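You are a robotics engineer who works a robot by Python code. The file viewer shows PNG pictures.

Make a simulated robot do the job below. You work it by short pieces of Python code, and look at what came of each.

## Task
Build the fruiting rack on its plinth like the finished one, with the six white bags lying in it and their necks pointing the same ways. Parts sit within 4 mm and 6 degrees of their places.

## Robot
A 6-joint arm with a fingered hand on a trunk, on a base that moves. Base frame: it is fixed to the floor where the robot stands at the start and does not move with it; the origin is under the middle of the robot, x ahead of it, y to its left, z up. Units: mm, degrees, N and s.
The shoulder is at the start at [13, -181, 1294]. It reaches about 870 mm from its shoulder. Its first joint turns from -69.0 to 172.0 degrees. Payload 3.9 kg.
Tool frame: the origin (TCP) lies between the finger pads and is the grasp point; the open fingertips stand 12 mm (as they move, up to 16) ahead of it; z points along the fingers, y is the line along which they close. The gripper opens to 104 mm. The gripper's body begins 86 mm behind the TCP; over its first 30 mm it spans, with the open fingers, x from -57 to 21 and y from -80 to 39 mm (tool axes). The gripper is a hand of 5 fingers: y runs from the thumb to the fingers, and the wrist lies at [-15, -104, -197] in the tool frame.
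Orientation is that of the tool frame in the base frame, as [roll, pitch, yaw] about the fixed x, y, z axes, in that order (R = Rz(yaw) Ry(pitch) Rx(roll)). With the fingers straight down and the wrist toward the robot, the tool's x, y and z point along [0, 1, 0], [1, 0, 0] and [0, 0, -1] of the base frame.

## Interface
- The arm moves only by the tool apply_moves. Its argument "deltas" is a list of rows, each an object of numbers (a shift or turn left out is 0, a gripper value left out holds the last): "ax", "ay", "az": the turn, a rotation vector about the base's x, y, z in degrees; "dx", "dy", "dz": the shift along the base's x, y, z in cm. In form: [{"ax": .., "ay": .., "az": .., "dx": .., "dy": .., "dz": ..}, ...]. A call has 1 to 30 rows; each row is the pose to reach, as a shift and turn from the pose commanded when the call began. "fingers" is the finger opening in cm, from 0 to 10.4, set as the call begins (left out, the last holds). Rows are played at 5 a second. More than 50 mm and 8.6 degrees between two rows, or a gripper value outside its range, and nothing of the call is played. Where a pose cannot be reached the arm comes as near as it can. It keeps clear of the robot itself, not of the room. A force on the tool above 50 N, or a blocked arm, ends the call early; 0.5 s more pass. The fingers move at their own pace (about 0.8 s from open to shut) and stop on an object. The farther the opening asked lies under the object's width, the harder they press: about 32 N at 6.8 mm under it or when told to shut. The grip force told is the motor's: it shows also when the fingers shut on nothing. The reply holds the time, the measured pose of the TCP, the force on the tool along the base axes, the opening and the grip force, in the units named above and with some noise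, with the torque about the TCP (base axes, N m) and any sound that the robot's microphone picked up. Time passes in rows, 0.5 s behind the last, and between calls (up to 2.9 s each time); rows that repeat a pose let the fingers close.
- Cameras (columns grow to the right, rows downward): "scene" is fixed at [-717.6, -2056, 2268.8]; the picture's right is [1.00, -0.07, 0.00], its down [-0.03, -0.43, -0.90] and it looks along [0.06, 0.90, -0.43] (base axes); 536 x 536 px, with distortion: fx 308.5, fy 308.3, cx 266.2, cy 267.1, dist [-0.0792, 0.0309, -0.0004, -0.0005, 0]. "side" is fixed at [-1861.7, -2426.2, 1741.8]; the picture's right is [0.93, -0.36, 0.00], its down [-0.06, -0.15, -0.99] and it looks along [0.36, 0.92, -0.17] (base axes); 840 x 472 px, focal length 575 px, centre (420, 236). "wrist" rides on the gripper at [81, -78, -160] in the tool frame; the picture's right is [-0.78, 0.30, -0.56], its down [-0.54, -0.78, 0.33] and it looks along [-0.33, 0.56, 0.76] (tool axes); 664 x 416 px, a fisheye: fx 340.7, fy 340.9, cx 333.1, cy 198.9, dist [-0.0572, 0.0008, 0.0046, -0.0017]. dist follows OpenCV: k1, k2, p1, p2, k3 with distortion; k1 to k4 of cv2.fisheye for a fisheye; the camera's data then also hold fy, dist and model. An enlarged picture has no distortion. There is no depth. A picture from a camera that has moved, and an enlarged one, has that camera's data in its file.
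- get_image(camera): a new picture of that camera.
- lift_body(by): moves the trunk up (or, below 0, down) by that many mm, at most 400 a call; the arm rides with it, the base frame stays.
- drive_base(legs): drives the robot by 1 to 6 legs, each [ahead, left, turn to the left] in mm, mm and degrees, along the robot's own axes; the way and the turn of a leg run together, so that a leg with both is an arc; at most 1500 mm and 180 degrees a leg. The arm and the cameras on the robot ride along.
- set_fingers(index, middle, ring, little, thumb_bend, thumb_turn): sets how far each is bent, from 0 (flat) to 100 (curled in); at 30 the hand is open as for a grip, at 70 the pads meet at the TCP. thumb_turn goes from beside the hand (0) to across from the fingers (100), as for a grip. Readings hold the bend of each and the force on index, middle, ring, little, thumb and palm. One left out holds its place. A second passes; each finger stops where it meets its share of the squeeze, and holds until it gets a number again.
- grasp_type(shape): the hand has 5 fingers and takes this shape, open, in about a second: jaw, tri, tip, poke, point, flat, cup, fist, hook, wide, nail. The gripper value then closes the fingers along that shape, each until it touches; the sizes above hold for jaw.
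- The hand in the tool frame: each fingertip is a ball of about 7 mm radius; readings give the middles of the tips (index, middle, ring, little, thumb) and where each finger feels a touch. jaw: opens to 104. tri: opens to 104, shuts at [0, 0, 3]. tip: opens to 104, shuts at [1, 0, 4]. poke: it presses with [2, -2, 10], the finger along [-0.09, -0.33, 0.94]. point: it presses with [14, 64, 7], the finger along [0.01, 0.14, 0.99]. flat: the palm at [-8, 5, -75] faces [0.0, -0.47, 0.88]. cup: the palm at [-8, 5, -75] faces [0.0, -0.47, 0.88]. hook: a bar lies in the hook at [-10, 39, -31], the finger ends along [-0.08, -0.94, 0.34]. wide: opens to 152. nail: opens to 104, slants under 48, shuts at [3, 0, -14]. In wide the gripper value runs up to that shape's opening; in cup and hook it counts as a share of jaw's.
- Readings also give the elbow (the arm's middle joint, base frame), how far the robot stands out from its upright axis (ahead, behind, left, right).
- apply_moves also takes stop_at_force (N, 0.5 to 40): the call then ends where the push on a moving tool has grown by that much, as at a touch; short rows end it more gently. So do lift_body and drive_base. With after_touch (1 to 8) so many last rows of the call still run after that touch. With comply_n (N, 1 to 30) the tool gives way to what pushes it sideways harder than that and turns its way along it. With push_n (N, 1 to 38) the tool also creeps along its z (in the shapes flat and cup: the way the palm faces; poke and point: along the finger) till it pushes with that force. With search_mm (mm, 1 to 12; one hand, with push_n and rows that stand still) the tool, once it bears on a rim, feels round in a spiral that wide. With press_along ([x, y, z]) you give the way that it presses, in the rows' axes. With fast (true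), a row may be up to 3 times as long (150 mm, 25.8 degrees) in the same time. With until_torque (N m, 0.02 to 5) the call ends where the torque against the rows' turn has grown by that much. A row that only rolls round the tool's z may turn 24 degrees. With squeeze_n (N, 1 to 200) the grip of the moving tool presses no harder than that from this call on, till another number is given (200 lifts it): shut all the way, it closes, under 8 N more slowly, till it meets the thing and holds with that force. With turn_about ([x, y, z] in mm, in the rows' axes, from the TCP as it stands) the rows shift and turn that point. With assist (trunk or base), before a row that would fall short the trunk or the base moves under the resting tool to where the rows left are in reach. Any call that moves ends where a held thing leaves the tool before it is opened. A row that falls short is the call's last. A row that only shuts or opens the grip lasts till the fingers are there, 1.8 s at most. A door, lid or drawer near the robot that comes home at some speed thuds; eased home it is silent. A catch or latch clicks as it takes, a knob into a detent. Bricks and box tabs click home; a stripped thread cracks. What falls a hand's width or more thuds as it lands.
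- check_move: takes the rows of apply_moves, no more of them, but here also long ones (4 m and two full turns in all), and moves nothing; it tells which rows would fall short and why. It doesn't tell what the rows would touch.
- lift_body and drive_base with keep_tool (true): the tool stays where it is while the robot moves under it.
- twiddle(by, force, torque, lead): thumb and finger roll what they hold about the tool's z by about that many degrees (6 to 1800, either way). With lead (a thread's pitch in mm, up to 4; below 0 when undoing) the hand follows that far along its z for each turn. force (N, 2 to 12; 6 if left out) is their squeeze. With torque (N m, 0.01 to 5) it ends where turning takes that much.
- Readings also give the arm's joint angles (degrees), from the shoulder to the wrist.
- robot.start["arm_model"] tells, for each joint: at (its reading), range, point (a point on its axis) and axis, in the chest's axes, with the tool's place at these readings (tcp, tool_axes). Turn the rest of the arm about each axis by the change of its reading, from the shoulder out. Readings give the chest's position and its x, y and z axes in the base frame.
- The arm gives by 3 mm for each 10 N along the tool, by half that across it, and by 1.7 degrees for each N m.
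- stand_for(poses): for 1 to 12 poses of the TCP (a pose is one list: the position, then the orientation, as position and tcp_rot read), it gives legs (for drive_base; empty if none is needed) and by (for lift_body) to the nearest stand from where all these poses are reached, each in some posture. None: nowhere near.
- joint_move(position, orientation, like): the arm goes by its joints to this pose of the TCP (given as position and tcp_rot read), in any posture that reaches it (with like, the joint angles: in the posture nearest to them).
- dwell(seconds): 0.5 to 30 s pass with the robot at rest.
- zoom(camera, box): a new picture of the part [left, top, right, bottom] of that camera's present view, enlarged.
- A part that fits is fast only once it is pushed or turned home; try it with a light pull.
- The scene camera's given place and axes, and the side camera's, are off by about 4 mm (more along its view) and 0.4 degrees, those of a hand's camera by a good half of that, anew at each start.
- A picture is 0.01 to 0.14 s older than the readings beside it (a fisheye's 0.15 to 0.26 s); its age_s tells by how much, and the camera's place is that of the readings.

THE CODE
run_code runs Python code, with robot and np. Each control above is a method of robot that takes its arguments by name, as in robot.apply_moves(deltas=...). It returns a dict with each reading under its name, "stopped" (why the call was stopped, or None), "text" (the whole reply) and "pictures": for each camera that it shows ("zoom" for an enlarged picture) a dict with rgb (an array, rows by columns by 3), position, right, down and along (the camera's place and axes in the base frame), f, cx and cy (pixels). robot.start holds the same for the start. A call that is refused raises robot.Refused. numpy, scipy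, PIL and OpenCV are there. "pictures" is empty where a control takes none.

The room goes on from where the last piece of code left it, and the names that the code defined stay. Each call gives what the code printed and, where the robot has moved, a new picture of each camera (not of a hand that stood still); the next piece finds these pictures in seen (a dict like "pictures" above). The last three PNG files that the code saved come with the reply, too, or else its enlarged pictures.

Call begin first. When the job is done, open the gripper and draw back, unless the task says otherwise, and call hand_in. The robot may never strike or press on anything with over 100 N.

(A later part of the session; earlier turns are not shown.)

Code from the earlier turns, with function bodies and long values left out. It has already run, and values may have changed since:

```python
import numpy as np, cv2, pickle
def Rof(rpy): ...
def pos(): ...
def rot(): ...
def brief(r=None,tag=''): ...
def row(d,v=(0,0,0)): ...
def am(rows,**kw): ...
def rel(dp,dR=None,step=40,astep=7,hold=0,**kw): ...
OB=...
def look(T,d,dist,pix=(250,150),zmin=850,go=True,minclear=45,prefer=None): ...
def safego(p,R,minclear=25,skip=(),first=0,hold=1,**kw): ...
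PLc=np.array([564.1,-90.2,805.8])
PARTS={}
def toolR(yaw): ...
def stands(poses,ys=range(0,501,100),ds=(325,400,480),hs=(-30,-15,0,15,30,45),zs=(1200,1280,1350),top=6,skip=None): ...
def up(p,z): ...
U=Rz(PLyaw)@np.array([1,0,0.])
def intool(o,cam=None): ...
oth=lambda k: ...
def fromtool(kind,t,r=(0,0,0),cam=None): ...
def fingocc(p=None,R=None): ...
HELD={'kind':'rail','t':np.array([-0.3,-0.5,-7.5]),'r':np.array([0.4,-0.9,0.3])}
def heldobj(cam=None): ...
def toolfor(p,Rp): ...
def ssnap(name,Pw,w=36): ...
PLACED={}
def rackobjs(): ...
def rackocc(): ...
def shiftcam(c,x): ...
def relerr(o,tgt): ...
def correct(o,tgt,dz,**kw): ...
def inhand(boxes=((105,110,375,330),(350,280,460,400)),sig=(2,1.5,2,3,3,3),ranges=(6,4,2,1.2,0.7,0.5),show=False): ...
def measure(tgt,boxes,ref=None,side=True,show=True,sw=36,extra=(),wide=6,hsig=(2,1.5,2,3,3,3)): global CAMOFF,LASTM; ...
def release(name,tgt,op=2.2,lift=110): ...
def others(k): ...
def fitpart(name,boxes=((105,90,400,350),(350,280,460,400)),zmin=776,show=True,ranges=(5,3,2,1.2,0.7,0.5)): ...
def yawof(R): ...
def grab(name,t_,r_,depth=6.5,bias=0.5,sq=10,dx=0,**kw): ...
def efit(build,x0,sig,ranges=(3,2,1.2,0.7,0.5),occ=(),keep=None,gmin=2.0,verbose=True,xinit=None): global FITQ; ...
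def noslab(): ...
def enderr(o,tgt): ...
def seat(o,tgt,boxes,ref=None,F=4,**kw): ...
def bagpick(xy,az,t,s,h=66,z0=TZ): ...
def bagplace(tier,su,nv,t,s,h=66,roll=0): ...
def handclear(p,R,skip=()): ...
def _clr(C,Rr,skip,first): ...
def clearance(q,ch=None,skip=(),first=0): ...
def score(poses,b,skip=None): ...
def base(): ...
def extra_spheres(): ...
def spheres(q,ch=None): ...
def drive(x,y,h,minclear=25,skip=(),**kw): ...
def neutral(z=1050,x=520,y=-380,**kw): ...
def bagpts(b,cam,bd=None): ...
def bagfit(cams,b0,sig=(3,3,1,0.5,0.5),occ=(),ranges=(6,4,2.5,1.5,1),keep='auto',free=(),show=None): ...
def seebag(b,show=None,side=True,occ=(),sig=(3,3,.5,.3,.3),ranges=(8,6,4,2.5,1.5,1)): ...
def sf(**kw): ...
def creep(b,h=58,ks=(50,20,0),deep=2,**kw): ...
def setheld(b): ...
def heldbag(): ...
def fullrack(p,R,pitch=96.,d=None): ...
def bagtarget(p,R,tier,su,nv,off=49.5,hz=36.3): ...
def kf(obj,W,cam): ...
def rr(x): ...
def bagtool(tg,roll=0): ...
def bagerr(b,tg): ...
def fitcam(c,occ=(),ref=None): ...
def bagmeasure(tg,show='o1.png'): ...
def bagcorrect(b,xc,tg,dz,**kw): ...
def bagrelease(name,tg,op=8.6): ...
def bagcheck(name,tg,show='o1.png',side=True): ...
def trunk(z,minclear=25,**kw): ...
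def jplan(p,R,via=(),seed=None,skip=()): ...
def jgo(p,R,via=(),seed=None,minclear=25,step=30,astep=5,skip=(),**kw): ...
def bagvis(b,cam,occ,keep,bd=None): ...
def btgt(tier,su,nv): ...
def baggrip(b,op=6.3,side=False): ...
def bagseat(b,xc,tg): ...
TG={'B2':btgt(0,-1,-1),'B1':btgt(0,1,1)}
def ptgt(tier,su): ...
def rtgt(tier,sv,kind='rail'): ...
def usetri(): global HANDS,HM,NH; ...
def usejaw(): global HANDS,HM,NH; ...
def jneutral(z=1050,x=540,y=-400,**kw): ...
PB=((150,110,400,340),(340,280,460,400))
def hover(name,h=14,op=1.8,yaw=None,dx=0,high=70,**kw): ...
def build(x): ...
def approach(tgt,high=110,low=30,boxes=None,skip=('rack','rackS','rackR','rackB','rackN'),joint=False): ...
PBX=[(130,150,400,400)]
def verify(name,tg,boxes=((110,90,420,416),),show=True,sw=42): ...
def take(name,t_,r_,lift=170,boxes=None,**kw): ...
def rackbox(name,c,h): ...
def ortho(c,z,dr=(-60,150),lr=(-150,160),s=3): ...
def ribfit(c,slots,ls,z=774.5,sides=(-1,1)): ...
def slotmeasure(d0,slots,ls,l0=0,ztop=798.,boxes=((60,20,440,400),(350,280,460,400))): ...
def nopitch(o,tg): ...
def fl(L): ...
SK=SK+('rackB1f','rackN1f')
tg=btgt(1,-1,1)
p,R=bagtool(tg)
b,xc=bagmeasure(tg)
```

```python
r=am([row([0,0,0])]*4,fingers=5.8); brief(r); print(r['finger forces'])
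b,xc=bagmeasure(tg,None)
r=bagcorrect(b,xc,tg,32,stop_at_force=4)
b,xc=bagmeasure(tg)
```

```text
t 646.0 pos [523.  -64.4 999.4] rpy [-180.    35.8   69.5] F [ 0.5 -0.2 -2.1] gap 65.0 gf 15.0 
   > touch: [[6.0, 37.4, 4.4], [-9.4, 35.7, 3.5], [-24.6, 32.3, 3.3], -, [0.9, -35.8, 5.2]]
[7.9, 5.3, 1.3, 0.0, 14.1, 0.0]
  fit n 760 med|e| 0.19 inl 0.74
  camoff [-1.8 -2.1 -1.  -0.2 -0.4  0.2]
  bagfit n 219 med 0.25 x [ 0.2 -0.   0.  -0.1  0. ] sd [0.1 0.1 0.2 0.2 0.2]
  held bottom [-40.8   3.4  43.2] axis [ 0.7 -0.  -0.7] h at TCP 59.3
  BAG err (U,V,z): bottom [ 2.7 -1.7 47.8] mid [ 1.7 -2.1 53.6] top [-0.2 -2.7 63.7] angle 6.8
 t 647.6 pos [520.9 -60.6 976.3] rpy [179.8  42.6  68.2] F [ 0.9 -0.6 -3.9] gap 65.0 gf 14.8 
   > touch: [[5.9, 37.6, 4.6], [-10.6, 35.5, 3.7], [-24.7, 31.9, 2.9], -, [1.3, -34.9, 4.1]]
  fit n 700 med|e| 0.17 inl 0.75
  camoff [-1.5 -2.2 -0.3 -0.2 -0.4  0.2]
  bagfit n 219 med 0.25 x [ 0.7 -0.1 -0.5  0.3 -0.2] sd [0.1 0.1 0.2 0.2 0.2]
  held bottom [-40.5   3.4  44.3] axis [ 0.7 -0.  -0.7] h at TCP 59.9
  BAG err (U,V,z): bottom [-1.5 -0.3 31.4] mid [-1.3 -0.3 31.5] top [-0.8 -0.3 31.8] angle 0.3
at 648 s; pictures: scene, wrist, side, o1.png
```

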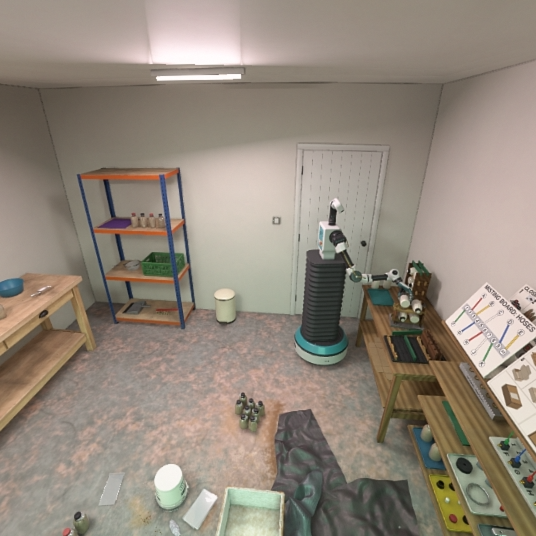

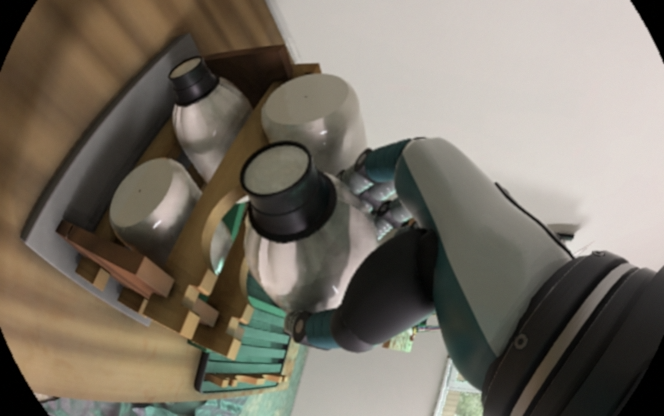

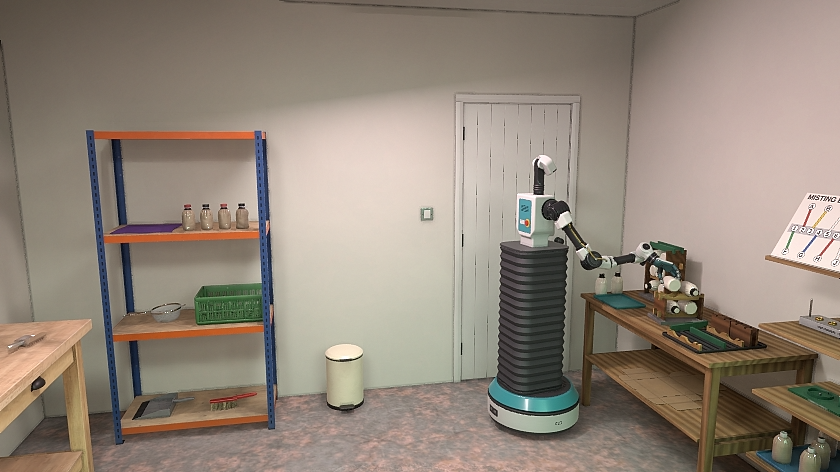

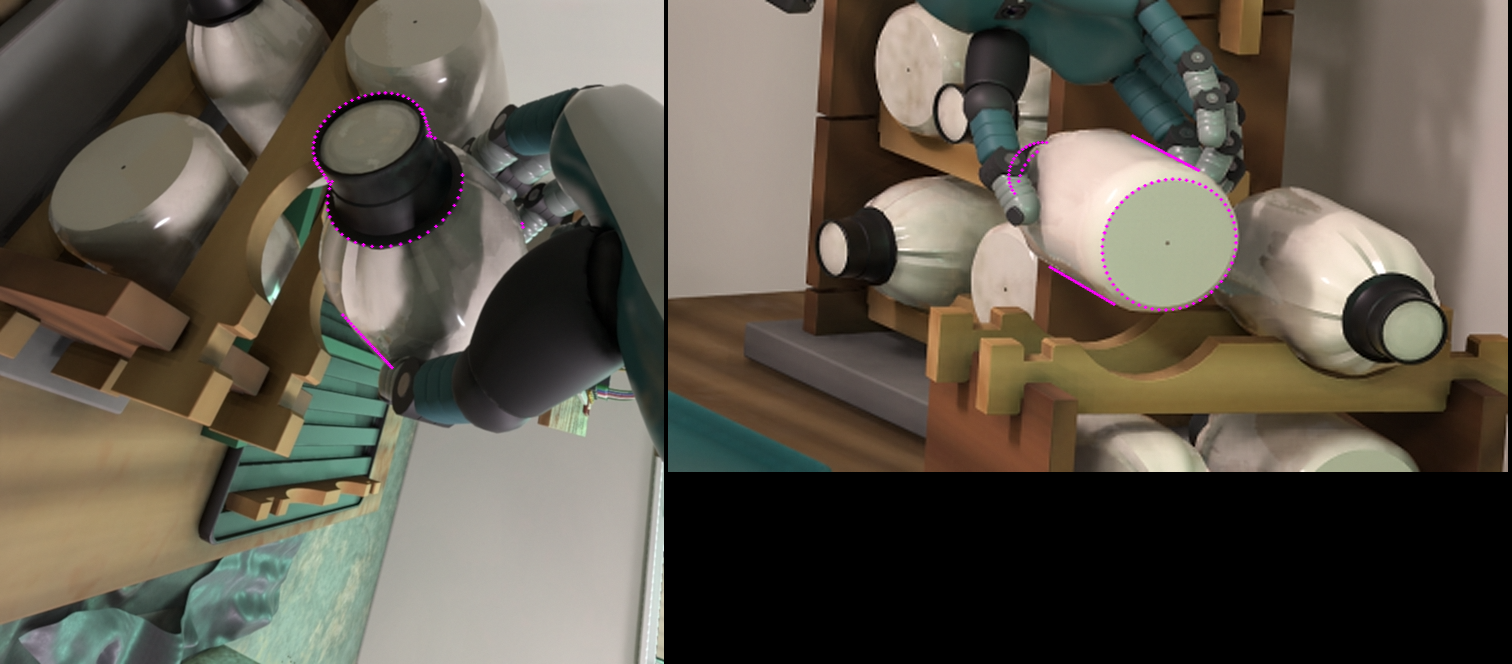

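```python
b,xc=bagseat(b,xc,tg)
```

```text
t 648.8 pos [522.3 -61.5 962.4] rpy [179.8  43.1  68.9] F [ 0.6  1.  -2.6] gap 65.0 gf 15.3 
   > touch: [[5.5, 36.9, 4.5], [-10.6, 35.9, 4.0], [-25.2, 31.3, 2.9], -, [2.6, -35.8, 3.5]]
  fit n 713 med|e| 0.16 inl 0.76
  camoff [-0.5 -2.4  0.3 -0.2 -0.5  0. ]
  bagfit n 217 med 0.21 x [0.3 0.3 0.3 0.8 0.1] sd [0.1 0.1 0.2 0.2 0.2]
  held bottom [-40.    2.3  44.5] axis [ 0.7 -0.  -0.7] h at TCP 59.6
  BAG err (U,V,z): bottom [ 0.6 -0.4 18. ] mid [ 1.  -0.4 17.9] top [ 1.8 -0.4 17.8] angle 0.5
 t 650.0 pos [520.7 -58.9 949.9] rpy [179.9  43.   69.3] F [-0.1 -0.2 -2.1] gap 64.1 gf 15.0 
   > touch: [[6.4, 36.9, 4.0], [-9.6, 35.8, 4.2], [-24.6, 30.5, 3.1], -, [2.3, -35.4, 3.1]]
  fit n 632 med|e| 0.14 inl 0.77
  camoff [-1.  -2.5  0.2 -0.2 -0.5 -0.1]
  bagfit n 215 med 0.26 x [-0.  -0.3  0.1 -0.1 -0.1] sd [0.1 0.1 0.2 0.2 0.2]
  held bottom [-39.8   2.7  44.4] axis [ 0.7 -0.  -0.7] h at TCP 59.5
  BAG err (U,V,z): bottom [-1.6  1.5  5.3] mid [-1.5  1.5  5.4] top [-1.2  1.5  5.5] angle 0.2
  BAG err (U,V,z): bottom [-1.6  1.5  5.3] mid [-1.5  1.5  5.4] top [-1.2  1.5  5.5] angle 0.2
 t 650.7 pos [522.2 -61.  949.5] rpy [179.8  42.9  69.2] F [-0.7 -0.4 -2.5] gap 65.0 gf 14.4 
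   > touch: [[6.2, 36.0, 4.0], [-10.4, 35.9, 3.6], [-24.8, 30.8, 3.1], -, [0.2, -34.8, 3.8]]
 t 652.7 pos [521.8 -62.4 943. ] rpy [179.8  42.9  69.2] F [ 0.3  0.2 -1.9] gap 64.2 gf 14.2 STOP:stopped in row 7: the force on the tool changed by as much as was asked; the commanded pose now lies on the row's line, as far along as the tool got
   > touch: [[6.5, 36.4, 4.7], [-9.4, 36.2, 3.8], [-25.1, 31.5, 2.1], -, [0.8, -35.2, 2.6]]
[-0.03, -0.07, -1.08] [8.7, 5.6, 0.8, 0.1, 14.4, 0.0]
  fit n 602 med|e| 0.16 inl 0.77
  camoff [ 0.  -1.9  0.1 -0.1 -0.4  0.2]
  bagfit n 189 med 0.27 x [-0.5  1.  -0.4  0.5 -0.6] sd [0.1 0.2 0.2 0.2 0.2]
  held bottom [-39.8   1.3  45.2] axis [ 0.7 -0.  -0.7] h at TCP 60.0
  BAG err (U,V,z): bottom [ 0.1 -1.  -1.9] mid [ 0.3 -1.  -1.2] top [ 0.7 -1.   0.1] angle 0.8
at 653 s; pictures: scene, wrist, side, o1.png
```

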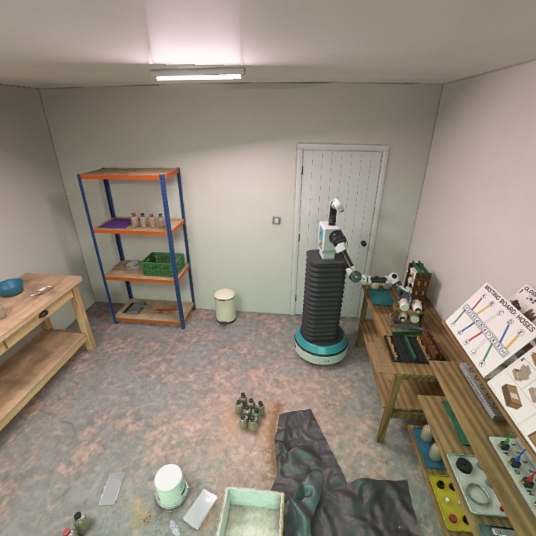

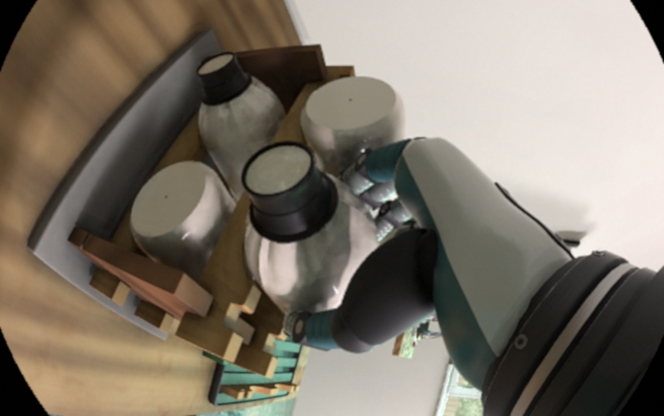

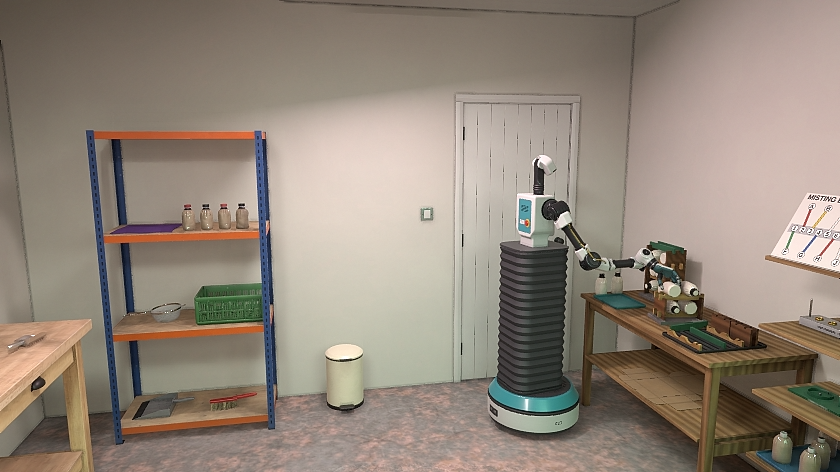

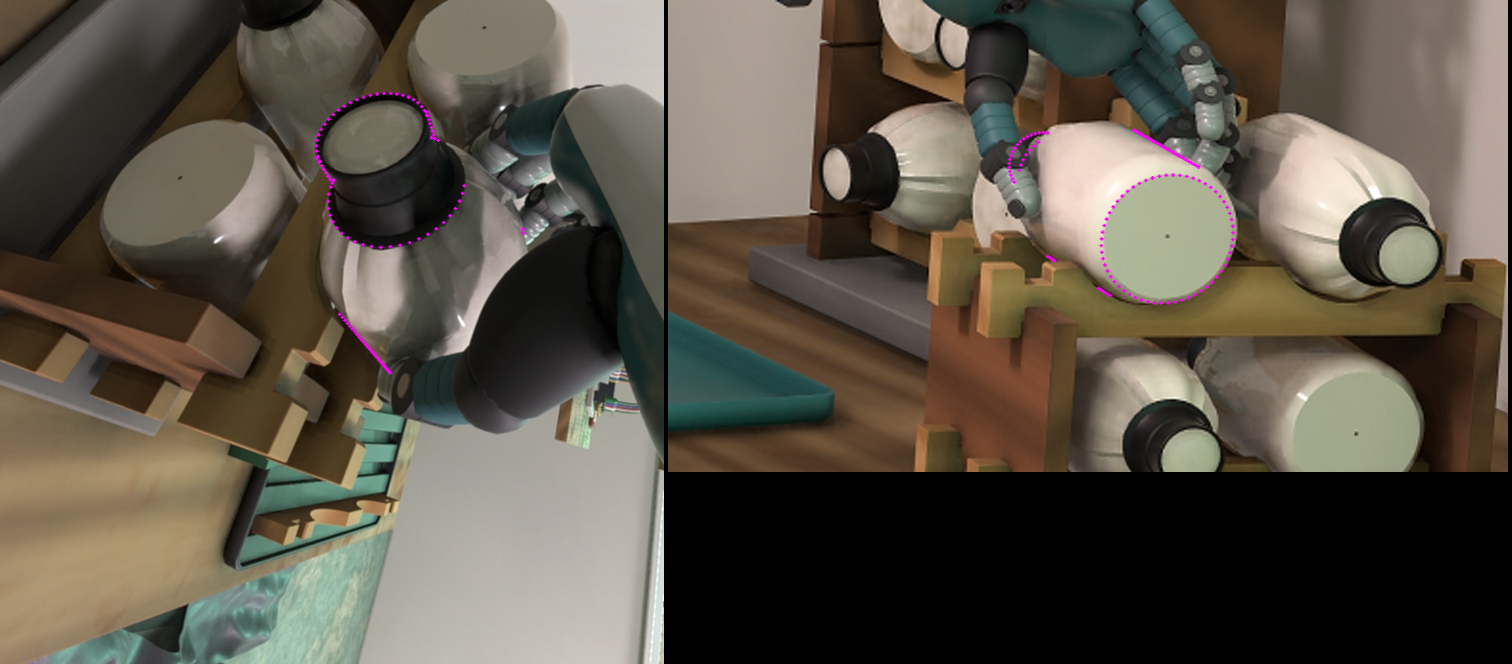

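```python
r=am([row([0,0,0])]*5,fingers=7.7); brief(r); print(r['finger forces'],r['fingertips']); HELD['kind']=None
r=rel([0,0,45],step=5,stop_at_force=3); brief(r); assert not r['stopped']
brief(rel([0,0,65],step=15)); PLACED['B3']=tg; TG['B3']=tg
rackbox('rackB1',PLc+[0,0,38+96],[85,50,37]); rackbox('rackN1',PLc+[0,0,38+96],[70,88,22]); OB.pop('rackB1f'); OB.pop('rackN1f')
SK=tuple(k for k in OB if k.startswith('rack'))
look(PLc+[0,0,134],[0.3*U[0],0.3*U[1],-1],330,pix=(225,215),prefer=Rof([-174.7,-11.1,59.6]),minclear=35)
bagcheck('B3',tg,side=False); bagcheck('B4',TG['B4'],show='o2.png',side=False)
```

```text
t 655.1 pos [521.7 -62.3 943.5] rpy [179.9  43.   69.2] F [-0.1 -0.1 -1.3] gap 77.3 gf 0.0 
[0.1, 0.0, 0.0, 0.1, 0.0, 0.0] [[6.1, 46.5, 3.8], [-11.0, 45.4, 3.9], [-28.6, 46.1, -0.2], [-43.4, 46.8, -14.0], [0.1, -46.8, 2.7]]
 t 657.3 pos [523.4 -62.6 988. ] rpy [179.8  43.   69.2] F [ 0.6  0.  -0.3] gap 77.3 gf 0.0 
 t 658.7 pos [ 522.3  -63.  1052.6] rpy [179.9  43.   69.3] F [ 0.  -0.3 -0.7] gap 77.3 gf 0.0 
look [ 501.8 -135.1 1078. ] [-173.1   -7.9   63.5] [ 30.6  58.1   0.   67.9  53.4 -76.5   9.4] 33 0.17 (64.0, 'rackB1', 1)
 t 661.0 pos [ 502.  -133.8 1077.4] rpy [-172.9   -8.    63.4] F [-0.5 -0.3 -1. ] gap 77.3 gf 0.0 
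  fit n 721 med|e| 0.25 inl 0.63
  camoff [-1.1 -3.   1.2 -0.1 -0.3  0.1]
  bagfit n 119 med 0.26 x [-0.1 -0.2 -1.6 -0.2  0.4] sd [0.8 0.2 0.2 0.2 0.7]
  BAG err (U,V,z): bottom [-0.4 -1.6 -0.5] mid [-0.2 -1.6 -0.2] top [ 0.1 -1.6  0.4] angle 0.4
  fit n 242 med|e| 0.28 inl 0.57
  camoff [-1.1 -3.   1.4 -0.2 -0.3  0.1]
  bagfit n 124 med 0.19 x [ 0.2 -0.5 -1.2  0.3  0.8] sd [0.8 0.4 0.2 0.3 0.7]
  BAG err (U,V,z): bottom [-0.8  0.5 -0.7] mid [-1.1  0.5  0.4] top [-1.7  0.5  2.1] angle 1.2
at 661 s; pictures: scene, wrist, side, o1.png, o2.png
```

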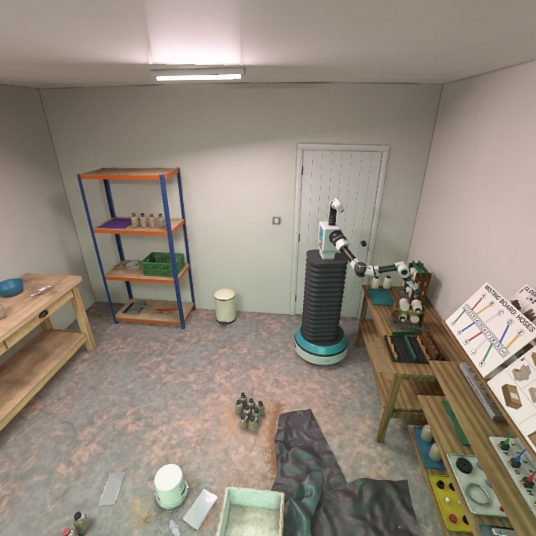

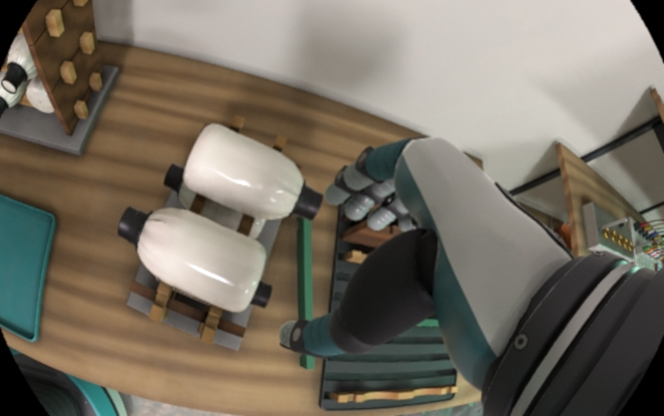

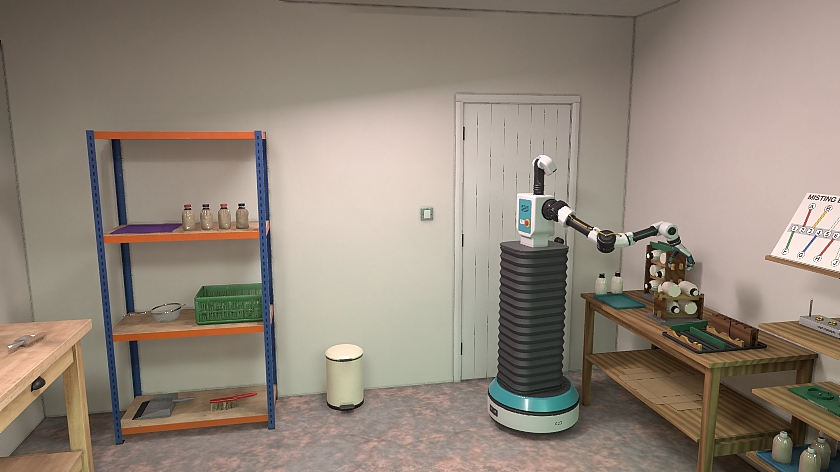

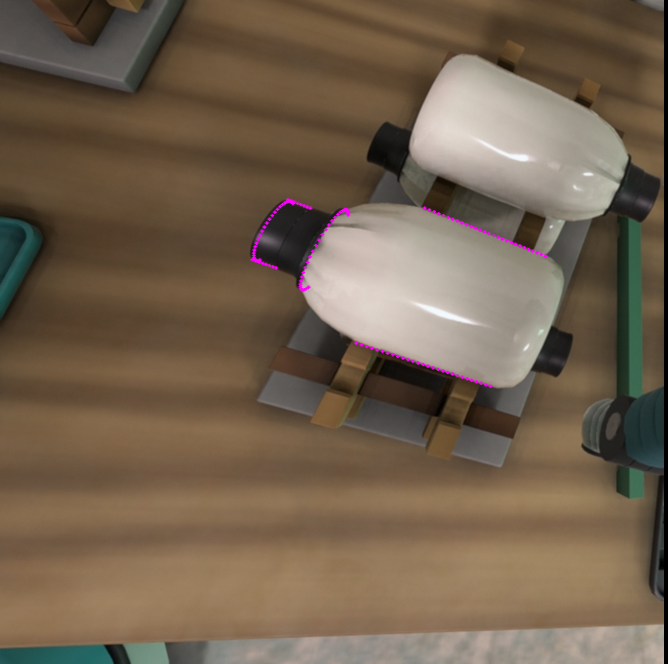

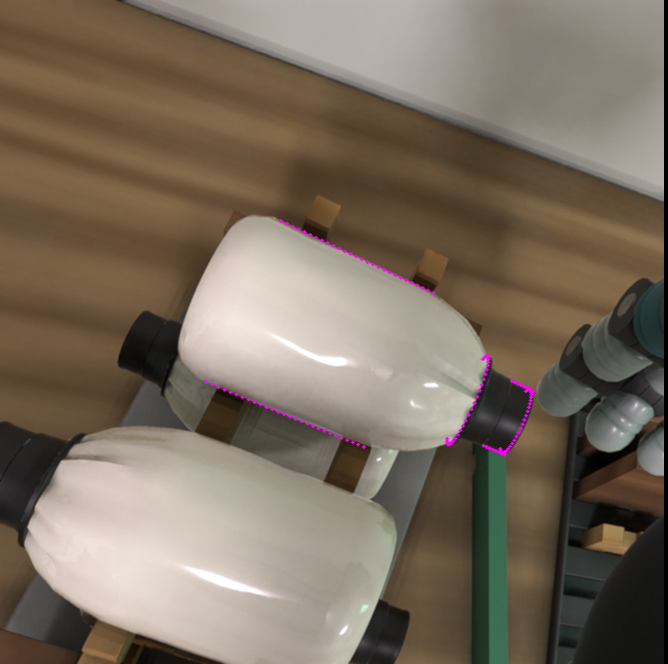

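```python
brief(rel([0,0,60],step=25))
usetri()
PLACED['B4']=TG['B4']; PLACED['B3']=TG['B3']
for tier in(1,2):
  for su in(1,-1):
    t=ptgt(tier,su); poses=[(up(t[1],-7),toolR(70)),(up(t[1],80),toolR(70))]
    print(tier,su,fl(stands(poses,ys=(100,200,300,400,500),ds=(320,380,450,520),hs=(-15,0,15),zs=(1350,),skip=SK,top=6)))
for n in('P2L','P2R'):
    c=PARTS[n][1]; Rg=toolR(80.5); print(n,fl(stands([(up(c,-7),Rg),(up(c,170),Rg)],ys=(-50,0,50,100),ds=(320,360),hs=(-10,0,10),zs=(1265,1305,1345),skip=('tray','panels'),top=6)))
```

```text
t 662.0 pos [ 501.8 -135.7 1138.9] rpy [-172.9   -7.9   63.4] F [ 1.2  1.  -0.3] gap 77.3 gf 0.1 
1 1 [(30, 58, 300, 0, 1350), (30, 75, 400, 0, 1350), (30, -3, 300, 15, 1350), (30, -20, 200, 15, 1350), (25, -3, 300, 0, 1350), (24, 40, 200, 15, 1350)]
1 -1 [(33, -128, 400, 0, 1350), (29, 31, 500, -15, 1350), (29, -40, 500, -15, 1350), (29, 92, 500, -15, 1350), (28, -57, 400, 0, 1350), (28, -145, 300, 15, 1350)]
2 1 [(28, -3, 300, 0, 1350), (25, 75, 400, 0, 1350), (25, -91, 200, 15, 1350), (24, -3, 300, 15, 1350), (23, -108, 100, 15, 1350), (22, 75, 400, -15, 1350)]
2 -1 [(27, -111, 500, 0, 1350), (23, -40, 500, 0, 1350), (23, -40, 500, -15, 1350), (21, -128, 400, 0, 1350), (19, 92, 500, -15, 1350), (17, 31, 500, -15, 1350)]
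P2L [(35, 6, 0, 10, 1345), (32, 15, 50, 10, 1345), (32, -34, 0, 10, 1305), (30, -26, 50, 10, 1265), (30, 6, 0, 10, 1305), (29, 15, 50, 0, 1305)]
P2R [(30, -2, -50, 0, 1305), (29, -43, -50, 10, 1265), (28, -2, -50, 10, 1345), (28, 6, 0, 0, 1265), (28, -2, -50, 0, 1265), (26, -2, -50, 10, 1305)]
at 665 s; pictures: scene, wrist, side
```

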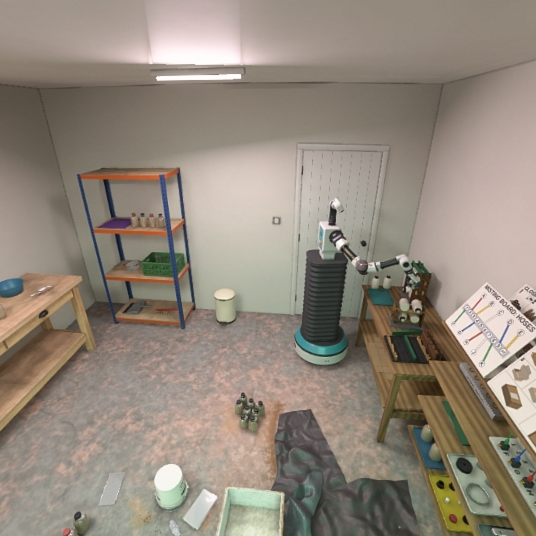

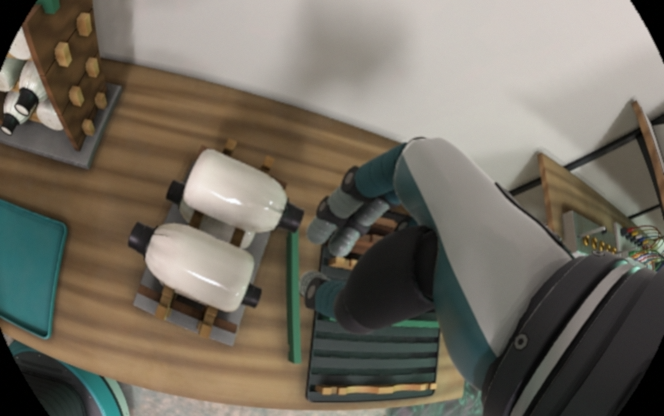

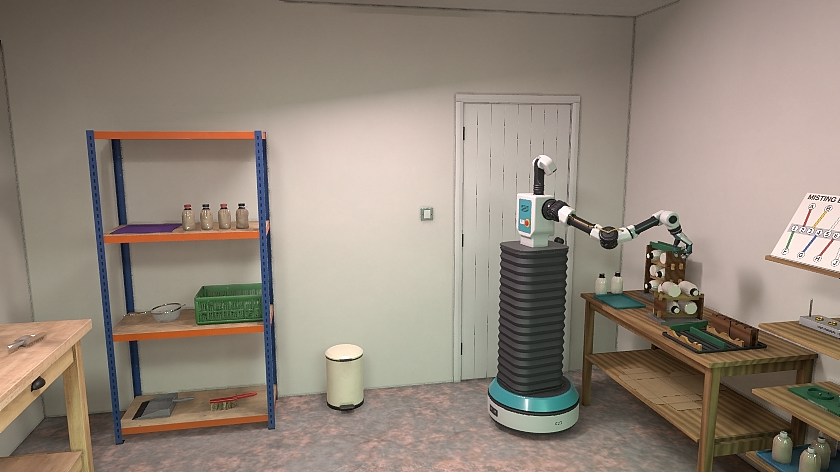

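```python
jneutral(z=1140,x=520,y=-400)
drive(8,20,10)
t_,r_=hover('P2L',h=14,boxes=PB[:1],zmin=790)
```

```text
jplan [ 31.2  38.1   0.  105.3  38.3 -96.2   9.3] clear (123.0, 'model', 4) sv [0.2 0.2 0.2 0.2 0.2 0.2 0.2 0.3 0.3 0.3]
 t 667.5 pos [ 552.1   95.7 1134.9] rpy [180.   -0.4  90.3] F [-0.4 -0.1 -0.3] gap 19.2 gf 0.1 
[ 30.6  38.7   0.  105.5  38.8 -95.6   9.7]
drive ((121.0, 'model', 4), 'move first')
 t 672.1 pos [ 588.1 -280.8 1134.9] rpy [180.   -0.3  99.8] F [ 0.8  0.2 -0.3] gap 19.2 gf 0.1 
base [5.7, 30.6, 9.8]
path True [ 19.4  32.7   0.   77.2  22.8 -62.3  13.7] 26 0.28 (127.0, 'rackN1', 1)
 t 674.2 pos [ 606.7 -365.9  928.9] rpy [180.   -0.1  80.7] F [ 0.2 -0.4  0.3] gap 19.2 gf 0.1 
path True [ 20.1  29.1   0.   67.4  21.  -53.5  10.5] 52 0.33 (88.0, 'rackN1', 12)
 t 675.2 pos [ 609.6 -365.7  870.4] rpy [180.    0.1  80.3] F [-0.2 -0.1  0. ] gap 19.2 gf 0.1 
  fit n 139 med|e| 0.10 inl 0.95
  d [ 0.2  0.7  1.8 -0.1  0.   0.2] sd [0.2 0.3 0.7 0.7 0.2 0.2]
   P2L [ 608.5 -365.5  859. ] in tool [-0.  -1.1 11.4] [-0.1  0.1 -0.4]
at 675 s; pictures: scene, wrist, side, o1.png
```

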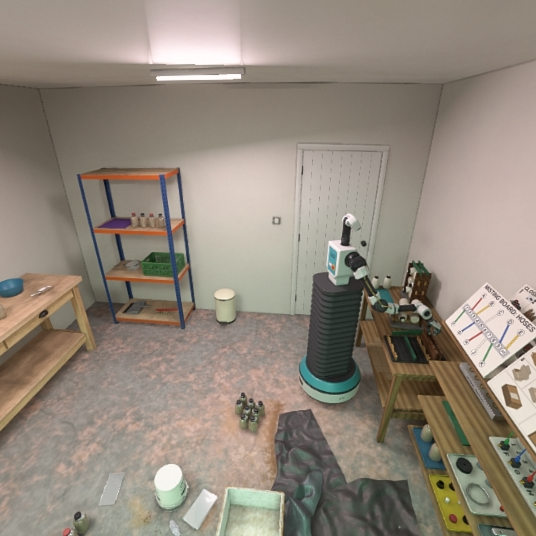

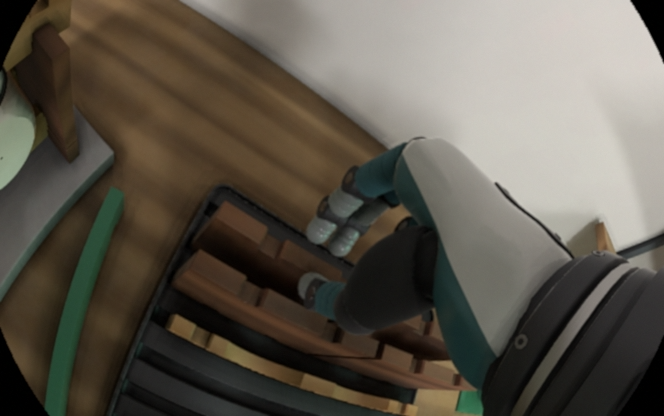

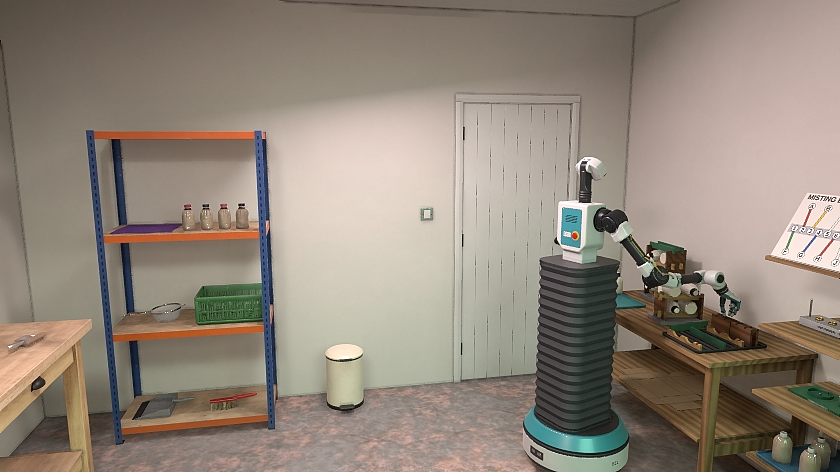

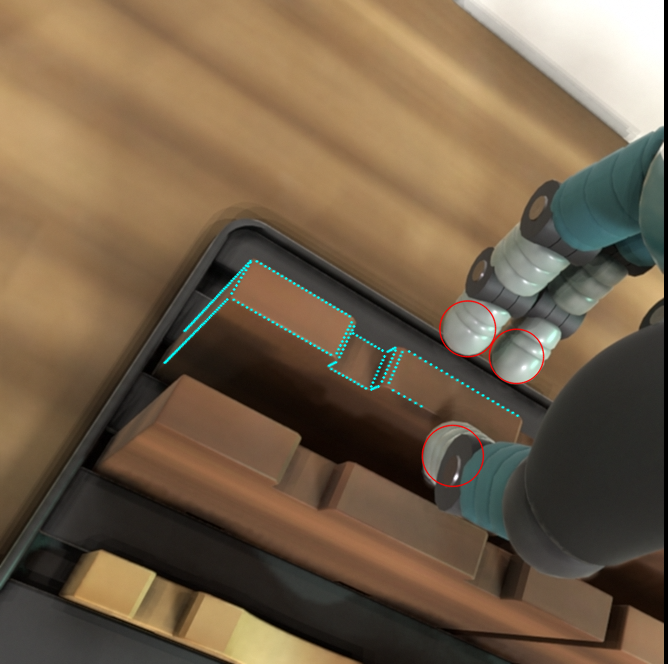

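```python
o=take('P2L',t_,r_,lift=170)
safego(np.array([585,-380,1130.]),toolR(80),step=25)
drive(50,320,0)
tgt=ptgt(1,1)
approach(tgt,high=110,low=32,boxes=PBX,skip=SK)
o=measure(tgt,PBX,ref=noslab(),sw=40); print(enderr(o,tgt))
```

```text
t 675.9 pos [ 609.9 -366.   869. ] rpy [180.    0.1  80.8] F [ 0.  -0.2 -0.3] gap 19.2 gf 0.0 
  fit n 148 med|e| 0.10 inl 0.95
  d [-0.7 -0.1  0.7  0.2  0.1 -0. ] sd [0.1 0.3 0.6 0.5 0.2 0.2]
   P2L [ 608.5 -366.2  859.7] in tool [-0.4 -1.4  9.3] [0.1 0.  0.1]
 t 676.6 pos [ 608.5 -365.4  868.4] rpy [180.    0.1  80.8] F [-0.4  0.6 -0.7] gap 19.2 gf 0.1 
 t 678.1 pos [ 609.8 -365.3  852.8] rpy [180.   -0.1  80.7] F [0.1 0.6 0.5] gap 19.2 gf 0.0 
 t 679.9 pos [ 609.9 -365.5  852.9] rpy [180.   -0.1  80.7] F [-0.7 -0.6 -1.1] gap 9.0 gf 12.2 
   > touch: [[9.2, 5.4, 4.3], [-8.5, 5.2, 4.5], -, -, [-0.8, -8.2, 1.7]]
[4.6, 5.8, 0.0, 0.1, 10.4, 0.0]
 t 681.3 pos [ 610.4 -365.6  872.4] rpy [180.   -0.1  80.7] F [ 0.6 -0.3 -0.7] gap 8.1 gf 12.0 
   > touch: [[8.8, 4.8, 3.6], [-8.0, 4.4, 4.6], -, -, [0.8, -6.8, 2.7]]
 t 683.4 pos [ 610.9 -366.3 1022. ] rpy [180.   -0.1  80.7] F [ 0.4  0.4 -0.6] gap 8.1 gf 12.2 
   > touch: [[8.4, 4.4, 4.1], [-7.9, 4.9, 4.0], -, -, [1.2, -6.8, 3.2]]
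  fit n 222 med|e| 0.08 inl 0.99
  in hand [-0.4 -1.2 -5.9] [0.4 1.3 0.6]
path True [ 24.8  51.2   0.   99.5  38.6 -86.9  24.2] 28 0.22 (108.0, 'panels', 29)
 t 685.1 pos [ 583.6 -380.3 1130.9] rpy [180.   -0.1  80.1] F [ 0.3 -0.4 -1.3] gap 8.4 gf 11.8 
   > touch: [[9.2, 5.6, 4.1], [-7.9, 5.1, 3.6], -, -, [1.5, -7.0, 3.4]]
drive ((69.0, 'rackB1', 33), 'turn first')
 t 687.9 pos [ 545.2 -187.  1128.8] rpy [-179.9   -0.2   69.9] F [ 0.4 -0.1 -0.6] gap 8.5 gf 11.7 
   > touch: [[9.2, 5.2, 3.9], [-8.5, 4.5, 2.4], -, -, [1.1, -6.4, 2.3]]
base [51.3, 322.0, -0.6]
path True [ 45.7  23.5   0.   74.7  10.8 -84.9   9.3] 25 0.28 (38.0, 'rackB1', 33)
 t 689.6 pos [ 661.8 -122.1 1104.4] rpy [179.6   1.6  70.6] F [ 0.5 -0.5 -0.8] gap 8.7 gf 12.0 
   > touch: [[9.6, 4.7, 4.1], [-9.1, 3.8, 2.8], -, -, [-0.6, -7.2, 2.7]]
  fit n 219 med|e| 0.09 inl 0.90
  in hand [-0.  -2.3 -6.8] [-1.1 -0.1  2.2]
path True [ 40.9  23.4   0.   68.   13.9 -74.6   8. ] 33 0.33 (140.0, 'panels', 29)
 t 691.5 pos [ 659.9 -123.8 1019.4] rpy [-178.9   -0.4   72.1] F [-0.7  0.1 -1.5] gap 8.8 gf 11.6 
   > touch: [[8.2, 5.2, 5.2], [-8.7, 5.5, 3.4], -, -, [0.2, -7.5, 2.6]]
  fit n 220 med|e| 0.11 inl 0.94
  fit n 286 med|e| 0.20 inl 0.70
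  wrist only [-1.5 -1.5 28.1] [-0.2  0.1  0.8]
  fit n 1377 med|e| 0.20 inl 0.72
  in hand [-0.4 -2.3 -7.3] [-0.7 -0.1  1.3] camoff [ 0.1 -2.  -0.5 -0.7 -0.9  0.1] side [-0.1  0.  -0.8]
  ERR shift [-1.2  0.  28.4] turn [-0.7  0.1  0.8]
[[-1.3 -0.7 28.3]
 [-1.3 -1.5 28.4]]
at 692 s; pictures: scene, wrist, side, o1.png, o2.png
```

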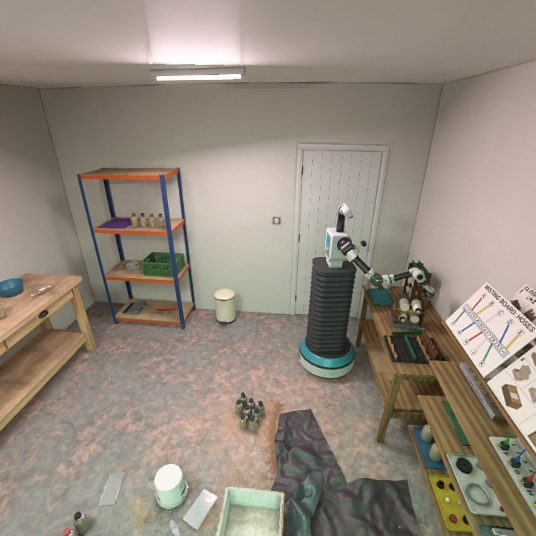

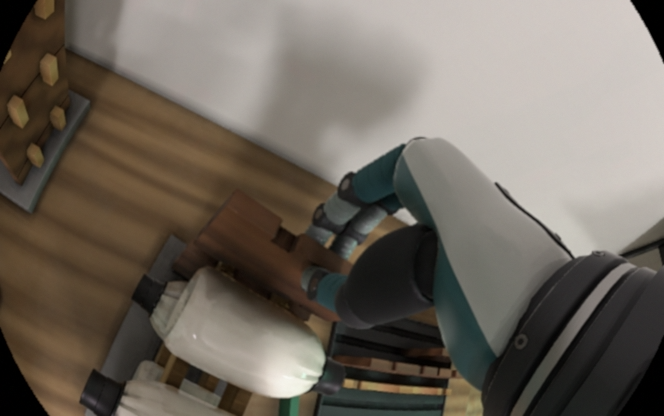

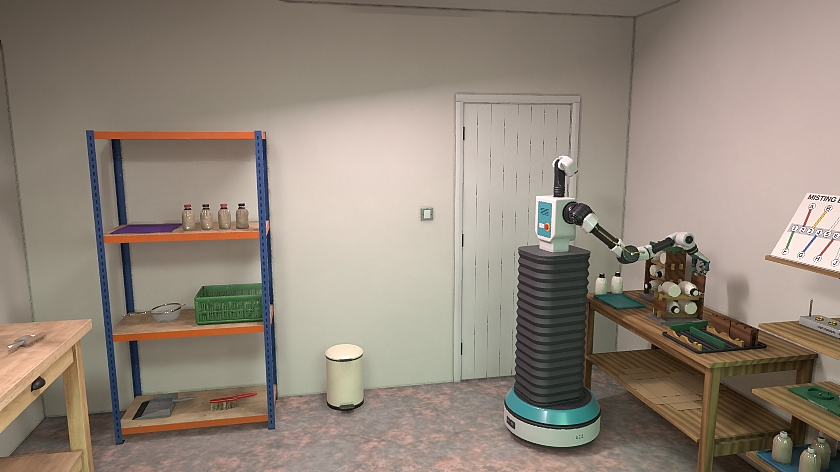

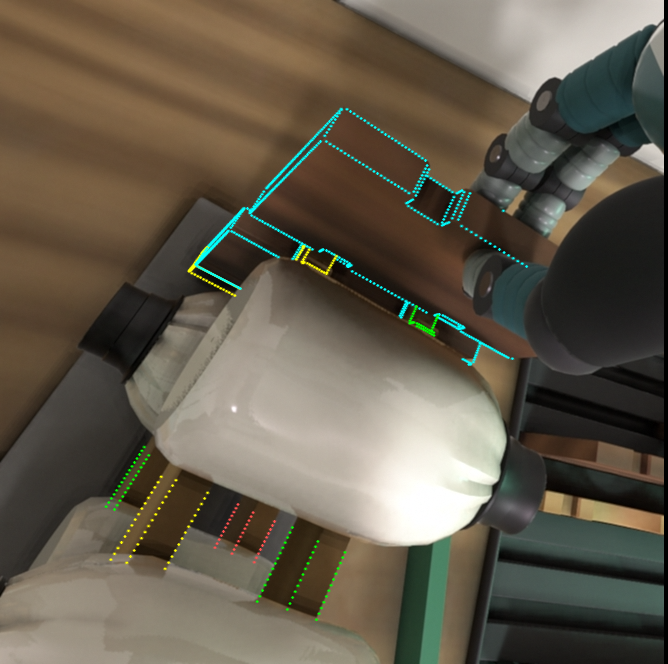

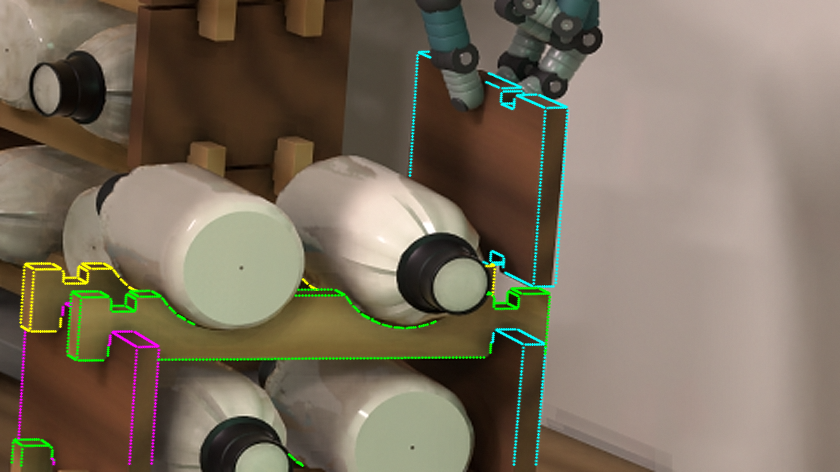

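```python
o=seat(o,tgt,PBX,sw=40)
if enderr(o,tgt)[:,2].max()<1.5:
    release('P2L',tgt,lift=80); HELD['kind']=None; TG['P2L']=tgt
    verify('P2L',tgt)
```

```text
t 692.6 pos [ 659.4 -123.3 1014.6] rpy [-178.    -0.3   71.6] F [-0.3  0.1 -0.5] gap 8.8 gf 12.1 
   > touch: [[8.3, 4.8, 4.3], [-8.8, 5.0, 2.4], -, -, [0.6, -7.0, 1.7]]
  fit n 223 med|e| 0.11 inl 0.92
  fit n 267 med|e| 0.18 inl 0.75
  wrist only [-1.1 -1.5 21.1] [0.5 0.1 0.2]
  fit n 1361 med|e| 0.20 inl 0.75
  in hand [-0.4 -2.2 -7.3] [-0.6  0.1  1.2] camoff [ 0.3 -2.1 -2.5 -0.7 -0.9 -0.1] side [-0.3 -0.1 -0.8]
  ERR shift [-1.   0.2 21.6] turn [ 0.4 -0.   0.3]
  ends [-0.9  0.9 21.6 -0.9  0.6 21.6]
 t 694.2 pos [ 660.8 -122.4 1003.2] rpy [-178.5   -0.2   71. ] F [1.3 0.2 0.3] gap 8.8 gf 11.5 
   > touch: [[9.2, 5.3, 4.4], [-8.9, 5.2, 3.4], -, -, [-0.6, -6.7, 1.6]]
  fit n 176 med|e| 0.13 inl 0.86
  fit n 213 med|e| 0.16 inl 0.80
  wrist only [-0.2 -2.9 11.7] [ 2.2  0.  -0.3]
  fit n 1307 med|e| 0.20 inl 0.74
  in hand [-0.3 -2.3 -7.2] [ 1.1 -0.2  1.3] camoff [ 0.5 -2.5 -0.9 -0.5 -1.   0.1] side [-0.1 -0.1 -0.3]
  ERR shift [ 0.2 -0.9 11.6] turn [ 1.5  0.1 -0.3]
  ends [ 0.   1.3 11.6  0.   1.6 11.7]
 t 695.4 pos [ 659.1 -121.6 1002.2] rpy [179.8  -0.6  71.5] F [ 0.2 -0.1 -0.5] gap 8.8 gf 12.4 
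   > touch: [[9.3, 4.6, 4.1], [-8.8, 4.8, 2.4], -, -, [-0.3, -7.3, 1.7]]
  fit n 168 med|e| 0.13 inl 0.91
  fit n 212 med|e| 0.15 inl 0.80
  wrist only [-0.2  0.1 11.3] [ 0.6 -0.3 -0.1]
  fit n 1289 med|e| 0.19 inl 0.75
  in hand [-0.3 -2.3 -7.4] [1.3 0.1 1.3] camoff [ 0.5 -2.9 -0.6 -0.6 -0.7  0. ] side [-0.2 -0.  -0.3]
  ERR shift [-0.   0.9 11.2] turn [ 0.2 -0.3  0.2]
  ends [ 0.4  1.3 11.3  0.4  1.1 11. ]
 t 696.1 pos [ 659.8 -122.5 1002. ] rpy [179.8  -0.1  71.5] F [-1.9  0.4  0.1] gap 8.9 gf 12.3 
   > touch: [[9.6, 4.8, 4.1], [-9.4, 4.6, 3.7], -, -, [-0.1, -7.6, 3.5]]
  fit n 208 med|e| 0.09 inl 0.98
  fit n 226 med|e| 0.15 inl 0.81
  wrist only [-0.4 -1.3  9.7] [-1.1  0.  -0. ]
  fit n 1331 med|e| 0.19 inl 0.75
  in hand [-0.3 -2.2 -7.2] [-0.1 -0.   1.4] camoff [ 0.4 -2.5 -1.9 -0.5 -1.2 -0. ] side [-0.2 -0.1 -0.4]
  ERR shift [-0.4  0.2  9.5] turn [-1.6 -0.  -0. ]
  ends [-0.3 -2.3  9.5 -0.3 -2.2  9.5]
 t 698.3 pos [ 660.4 -122.9  991.7] rpy [179.7  -0.1  71.5] F [0.2 0.4 1. ] gap 9.3 gf 12.0 
   > touch: [[8.5, 4.7, 3.9], [-9.5, 5.1, 2.7], -, -, [-0.2, -6.9, 2.8]]
  fit n 169 med|e| 0.11 inl 0.96
  fit n 210 med|e| 0.13 inl 0.78
  wrist only [-1.  -1.8  1.2] [-1.  -0.  -0.5]
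  fit n 1277 med|e| 0.20 inl 0.72
  in hand [-0.5 -2.4 -6.7] [0.4 0.1 2.5] camoff [ 0.7 -3.2 -0.1 -0.4 -1.  -0.1] side [-0.4 -0.3 -0.9]
  ERR shift [-1.2 -0.9  0.5] turn [-0.9 -0.2 -1.1]
  FINAL ends [-1.  -2.9  0.6 -0.9 -1.8  0.4]
 t 700.0 pos [ 660.8 -124.   990.4] rpy [179.8  -0.1  71.5] F [ 0.  -0.5 -0.9] gap 23.9 gf 0.0 
 t 701.2 pos [ 661.7 -122.7 1009.1] rpy [179.8  -0.1  71.5] F [ 0.  -0.5  0.6] gap 23.9 gf 0.1 
 t 702.2 pos [ 660.1 -123.7 1069.5] rpy [179.8  -0.1  71.5] F [-0.5 -0.5  0.8] gap 23.9 gf 0.0 
  fit n 526 med|e| 0.28 inl 0.58
  fit n 1365 med|e| 0.20 inl 0.71
  VERIFY P2L shift [-0.  -0.2  0.1] turn [-0.2 -0.2  0. ]
at 702 s; pictures: scene, wrist, side, o2.png, o1.png
```

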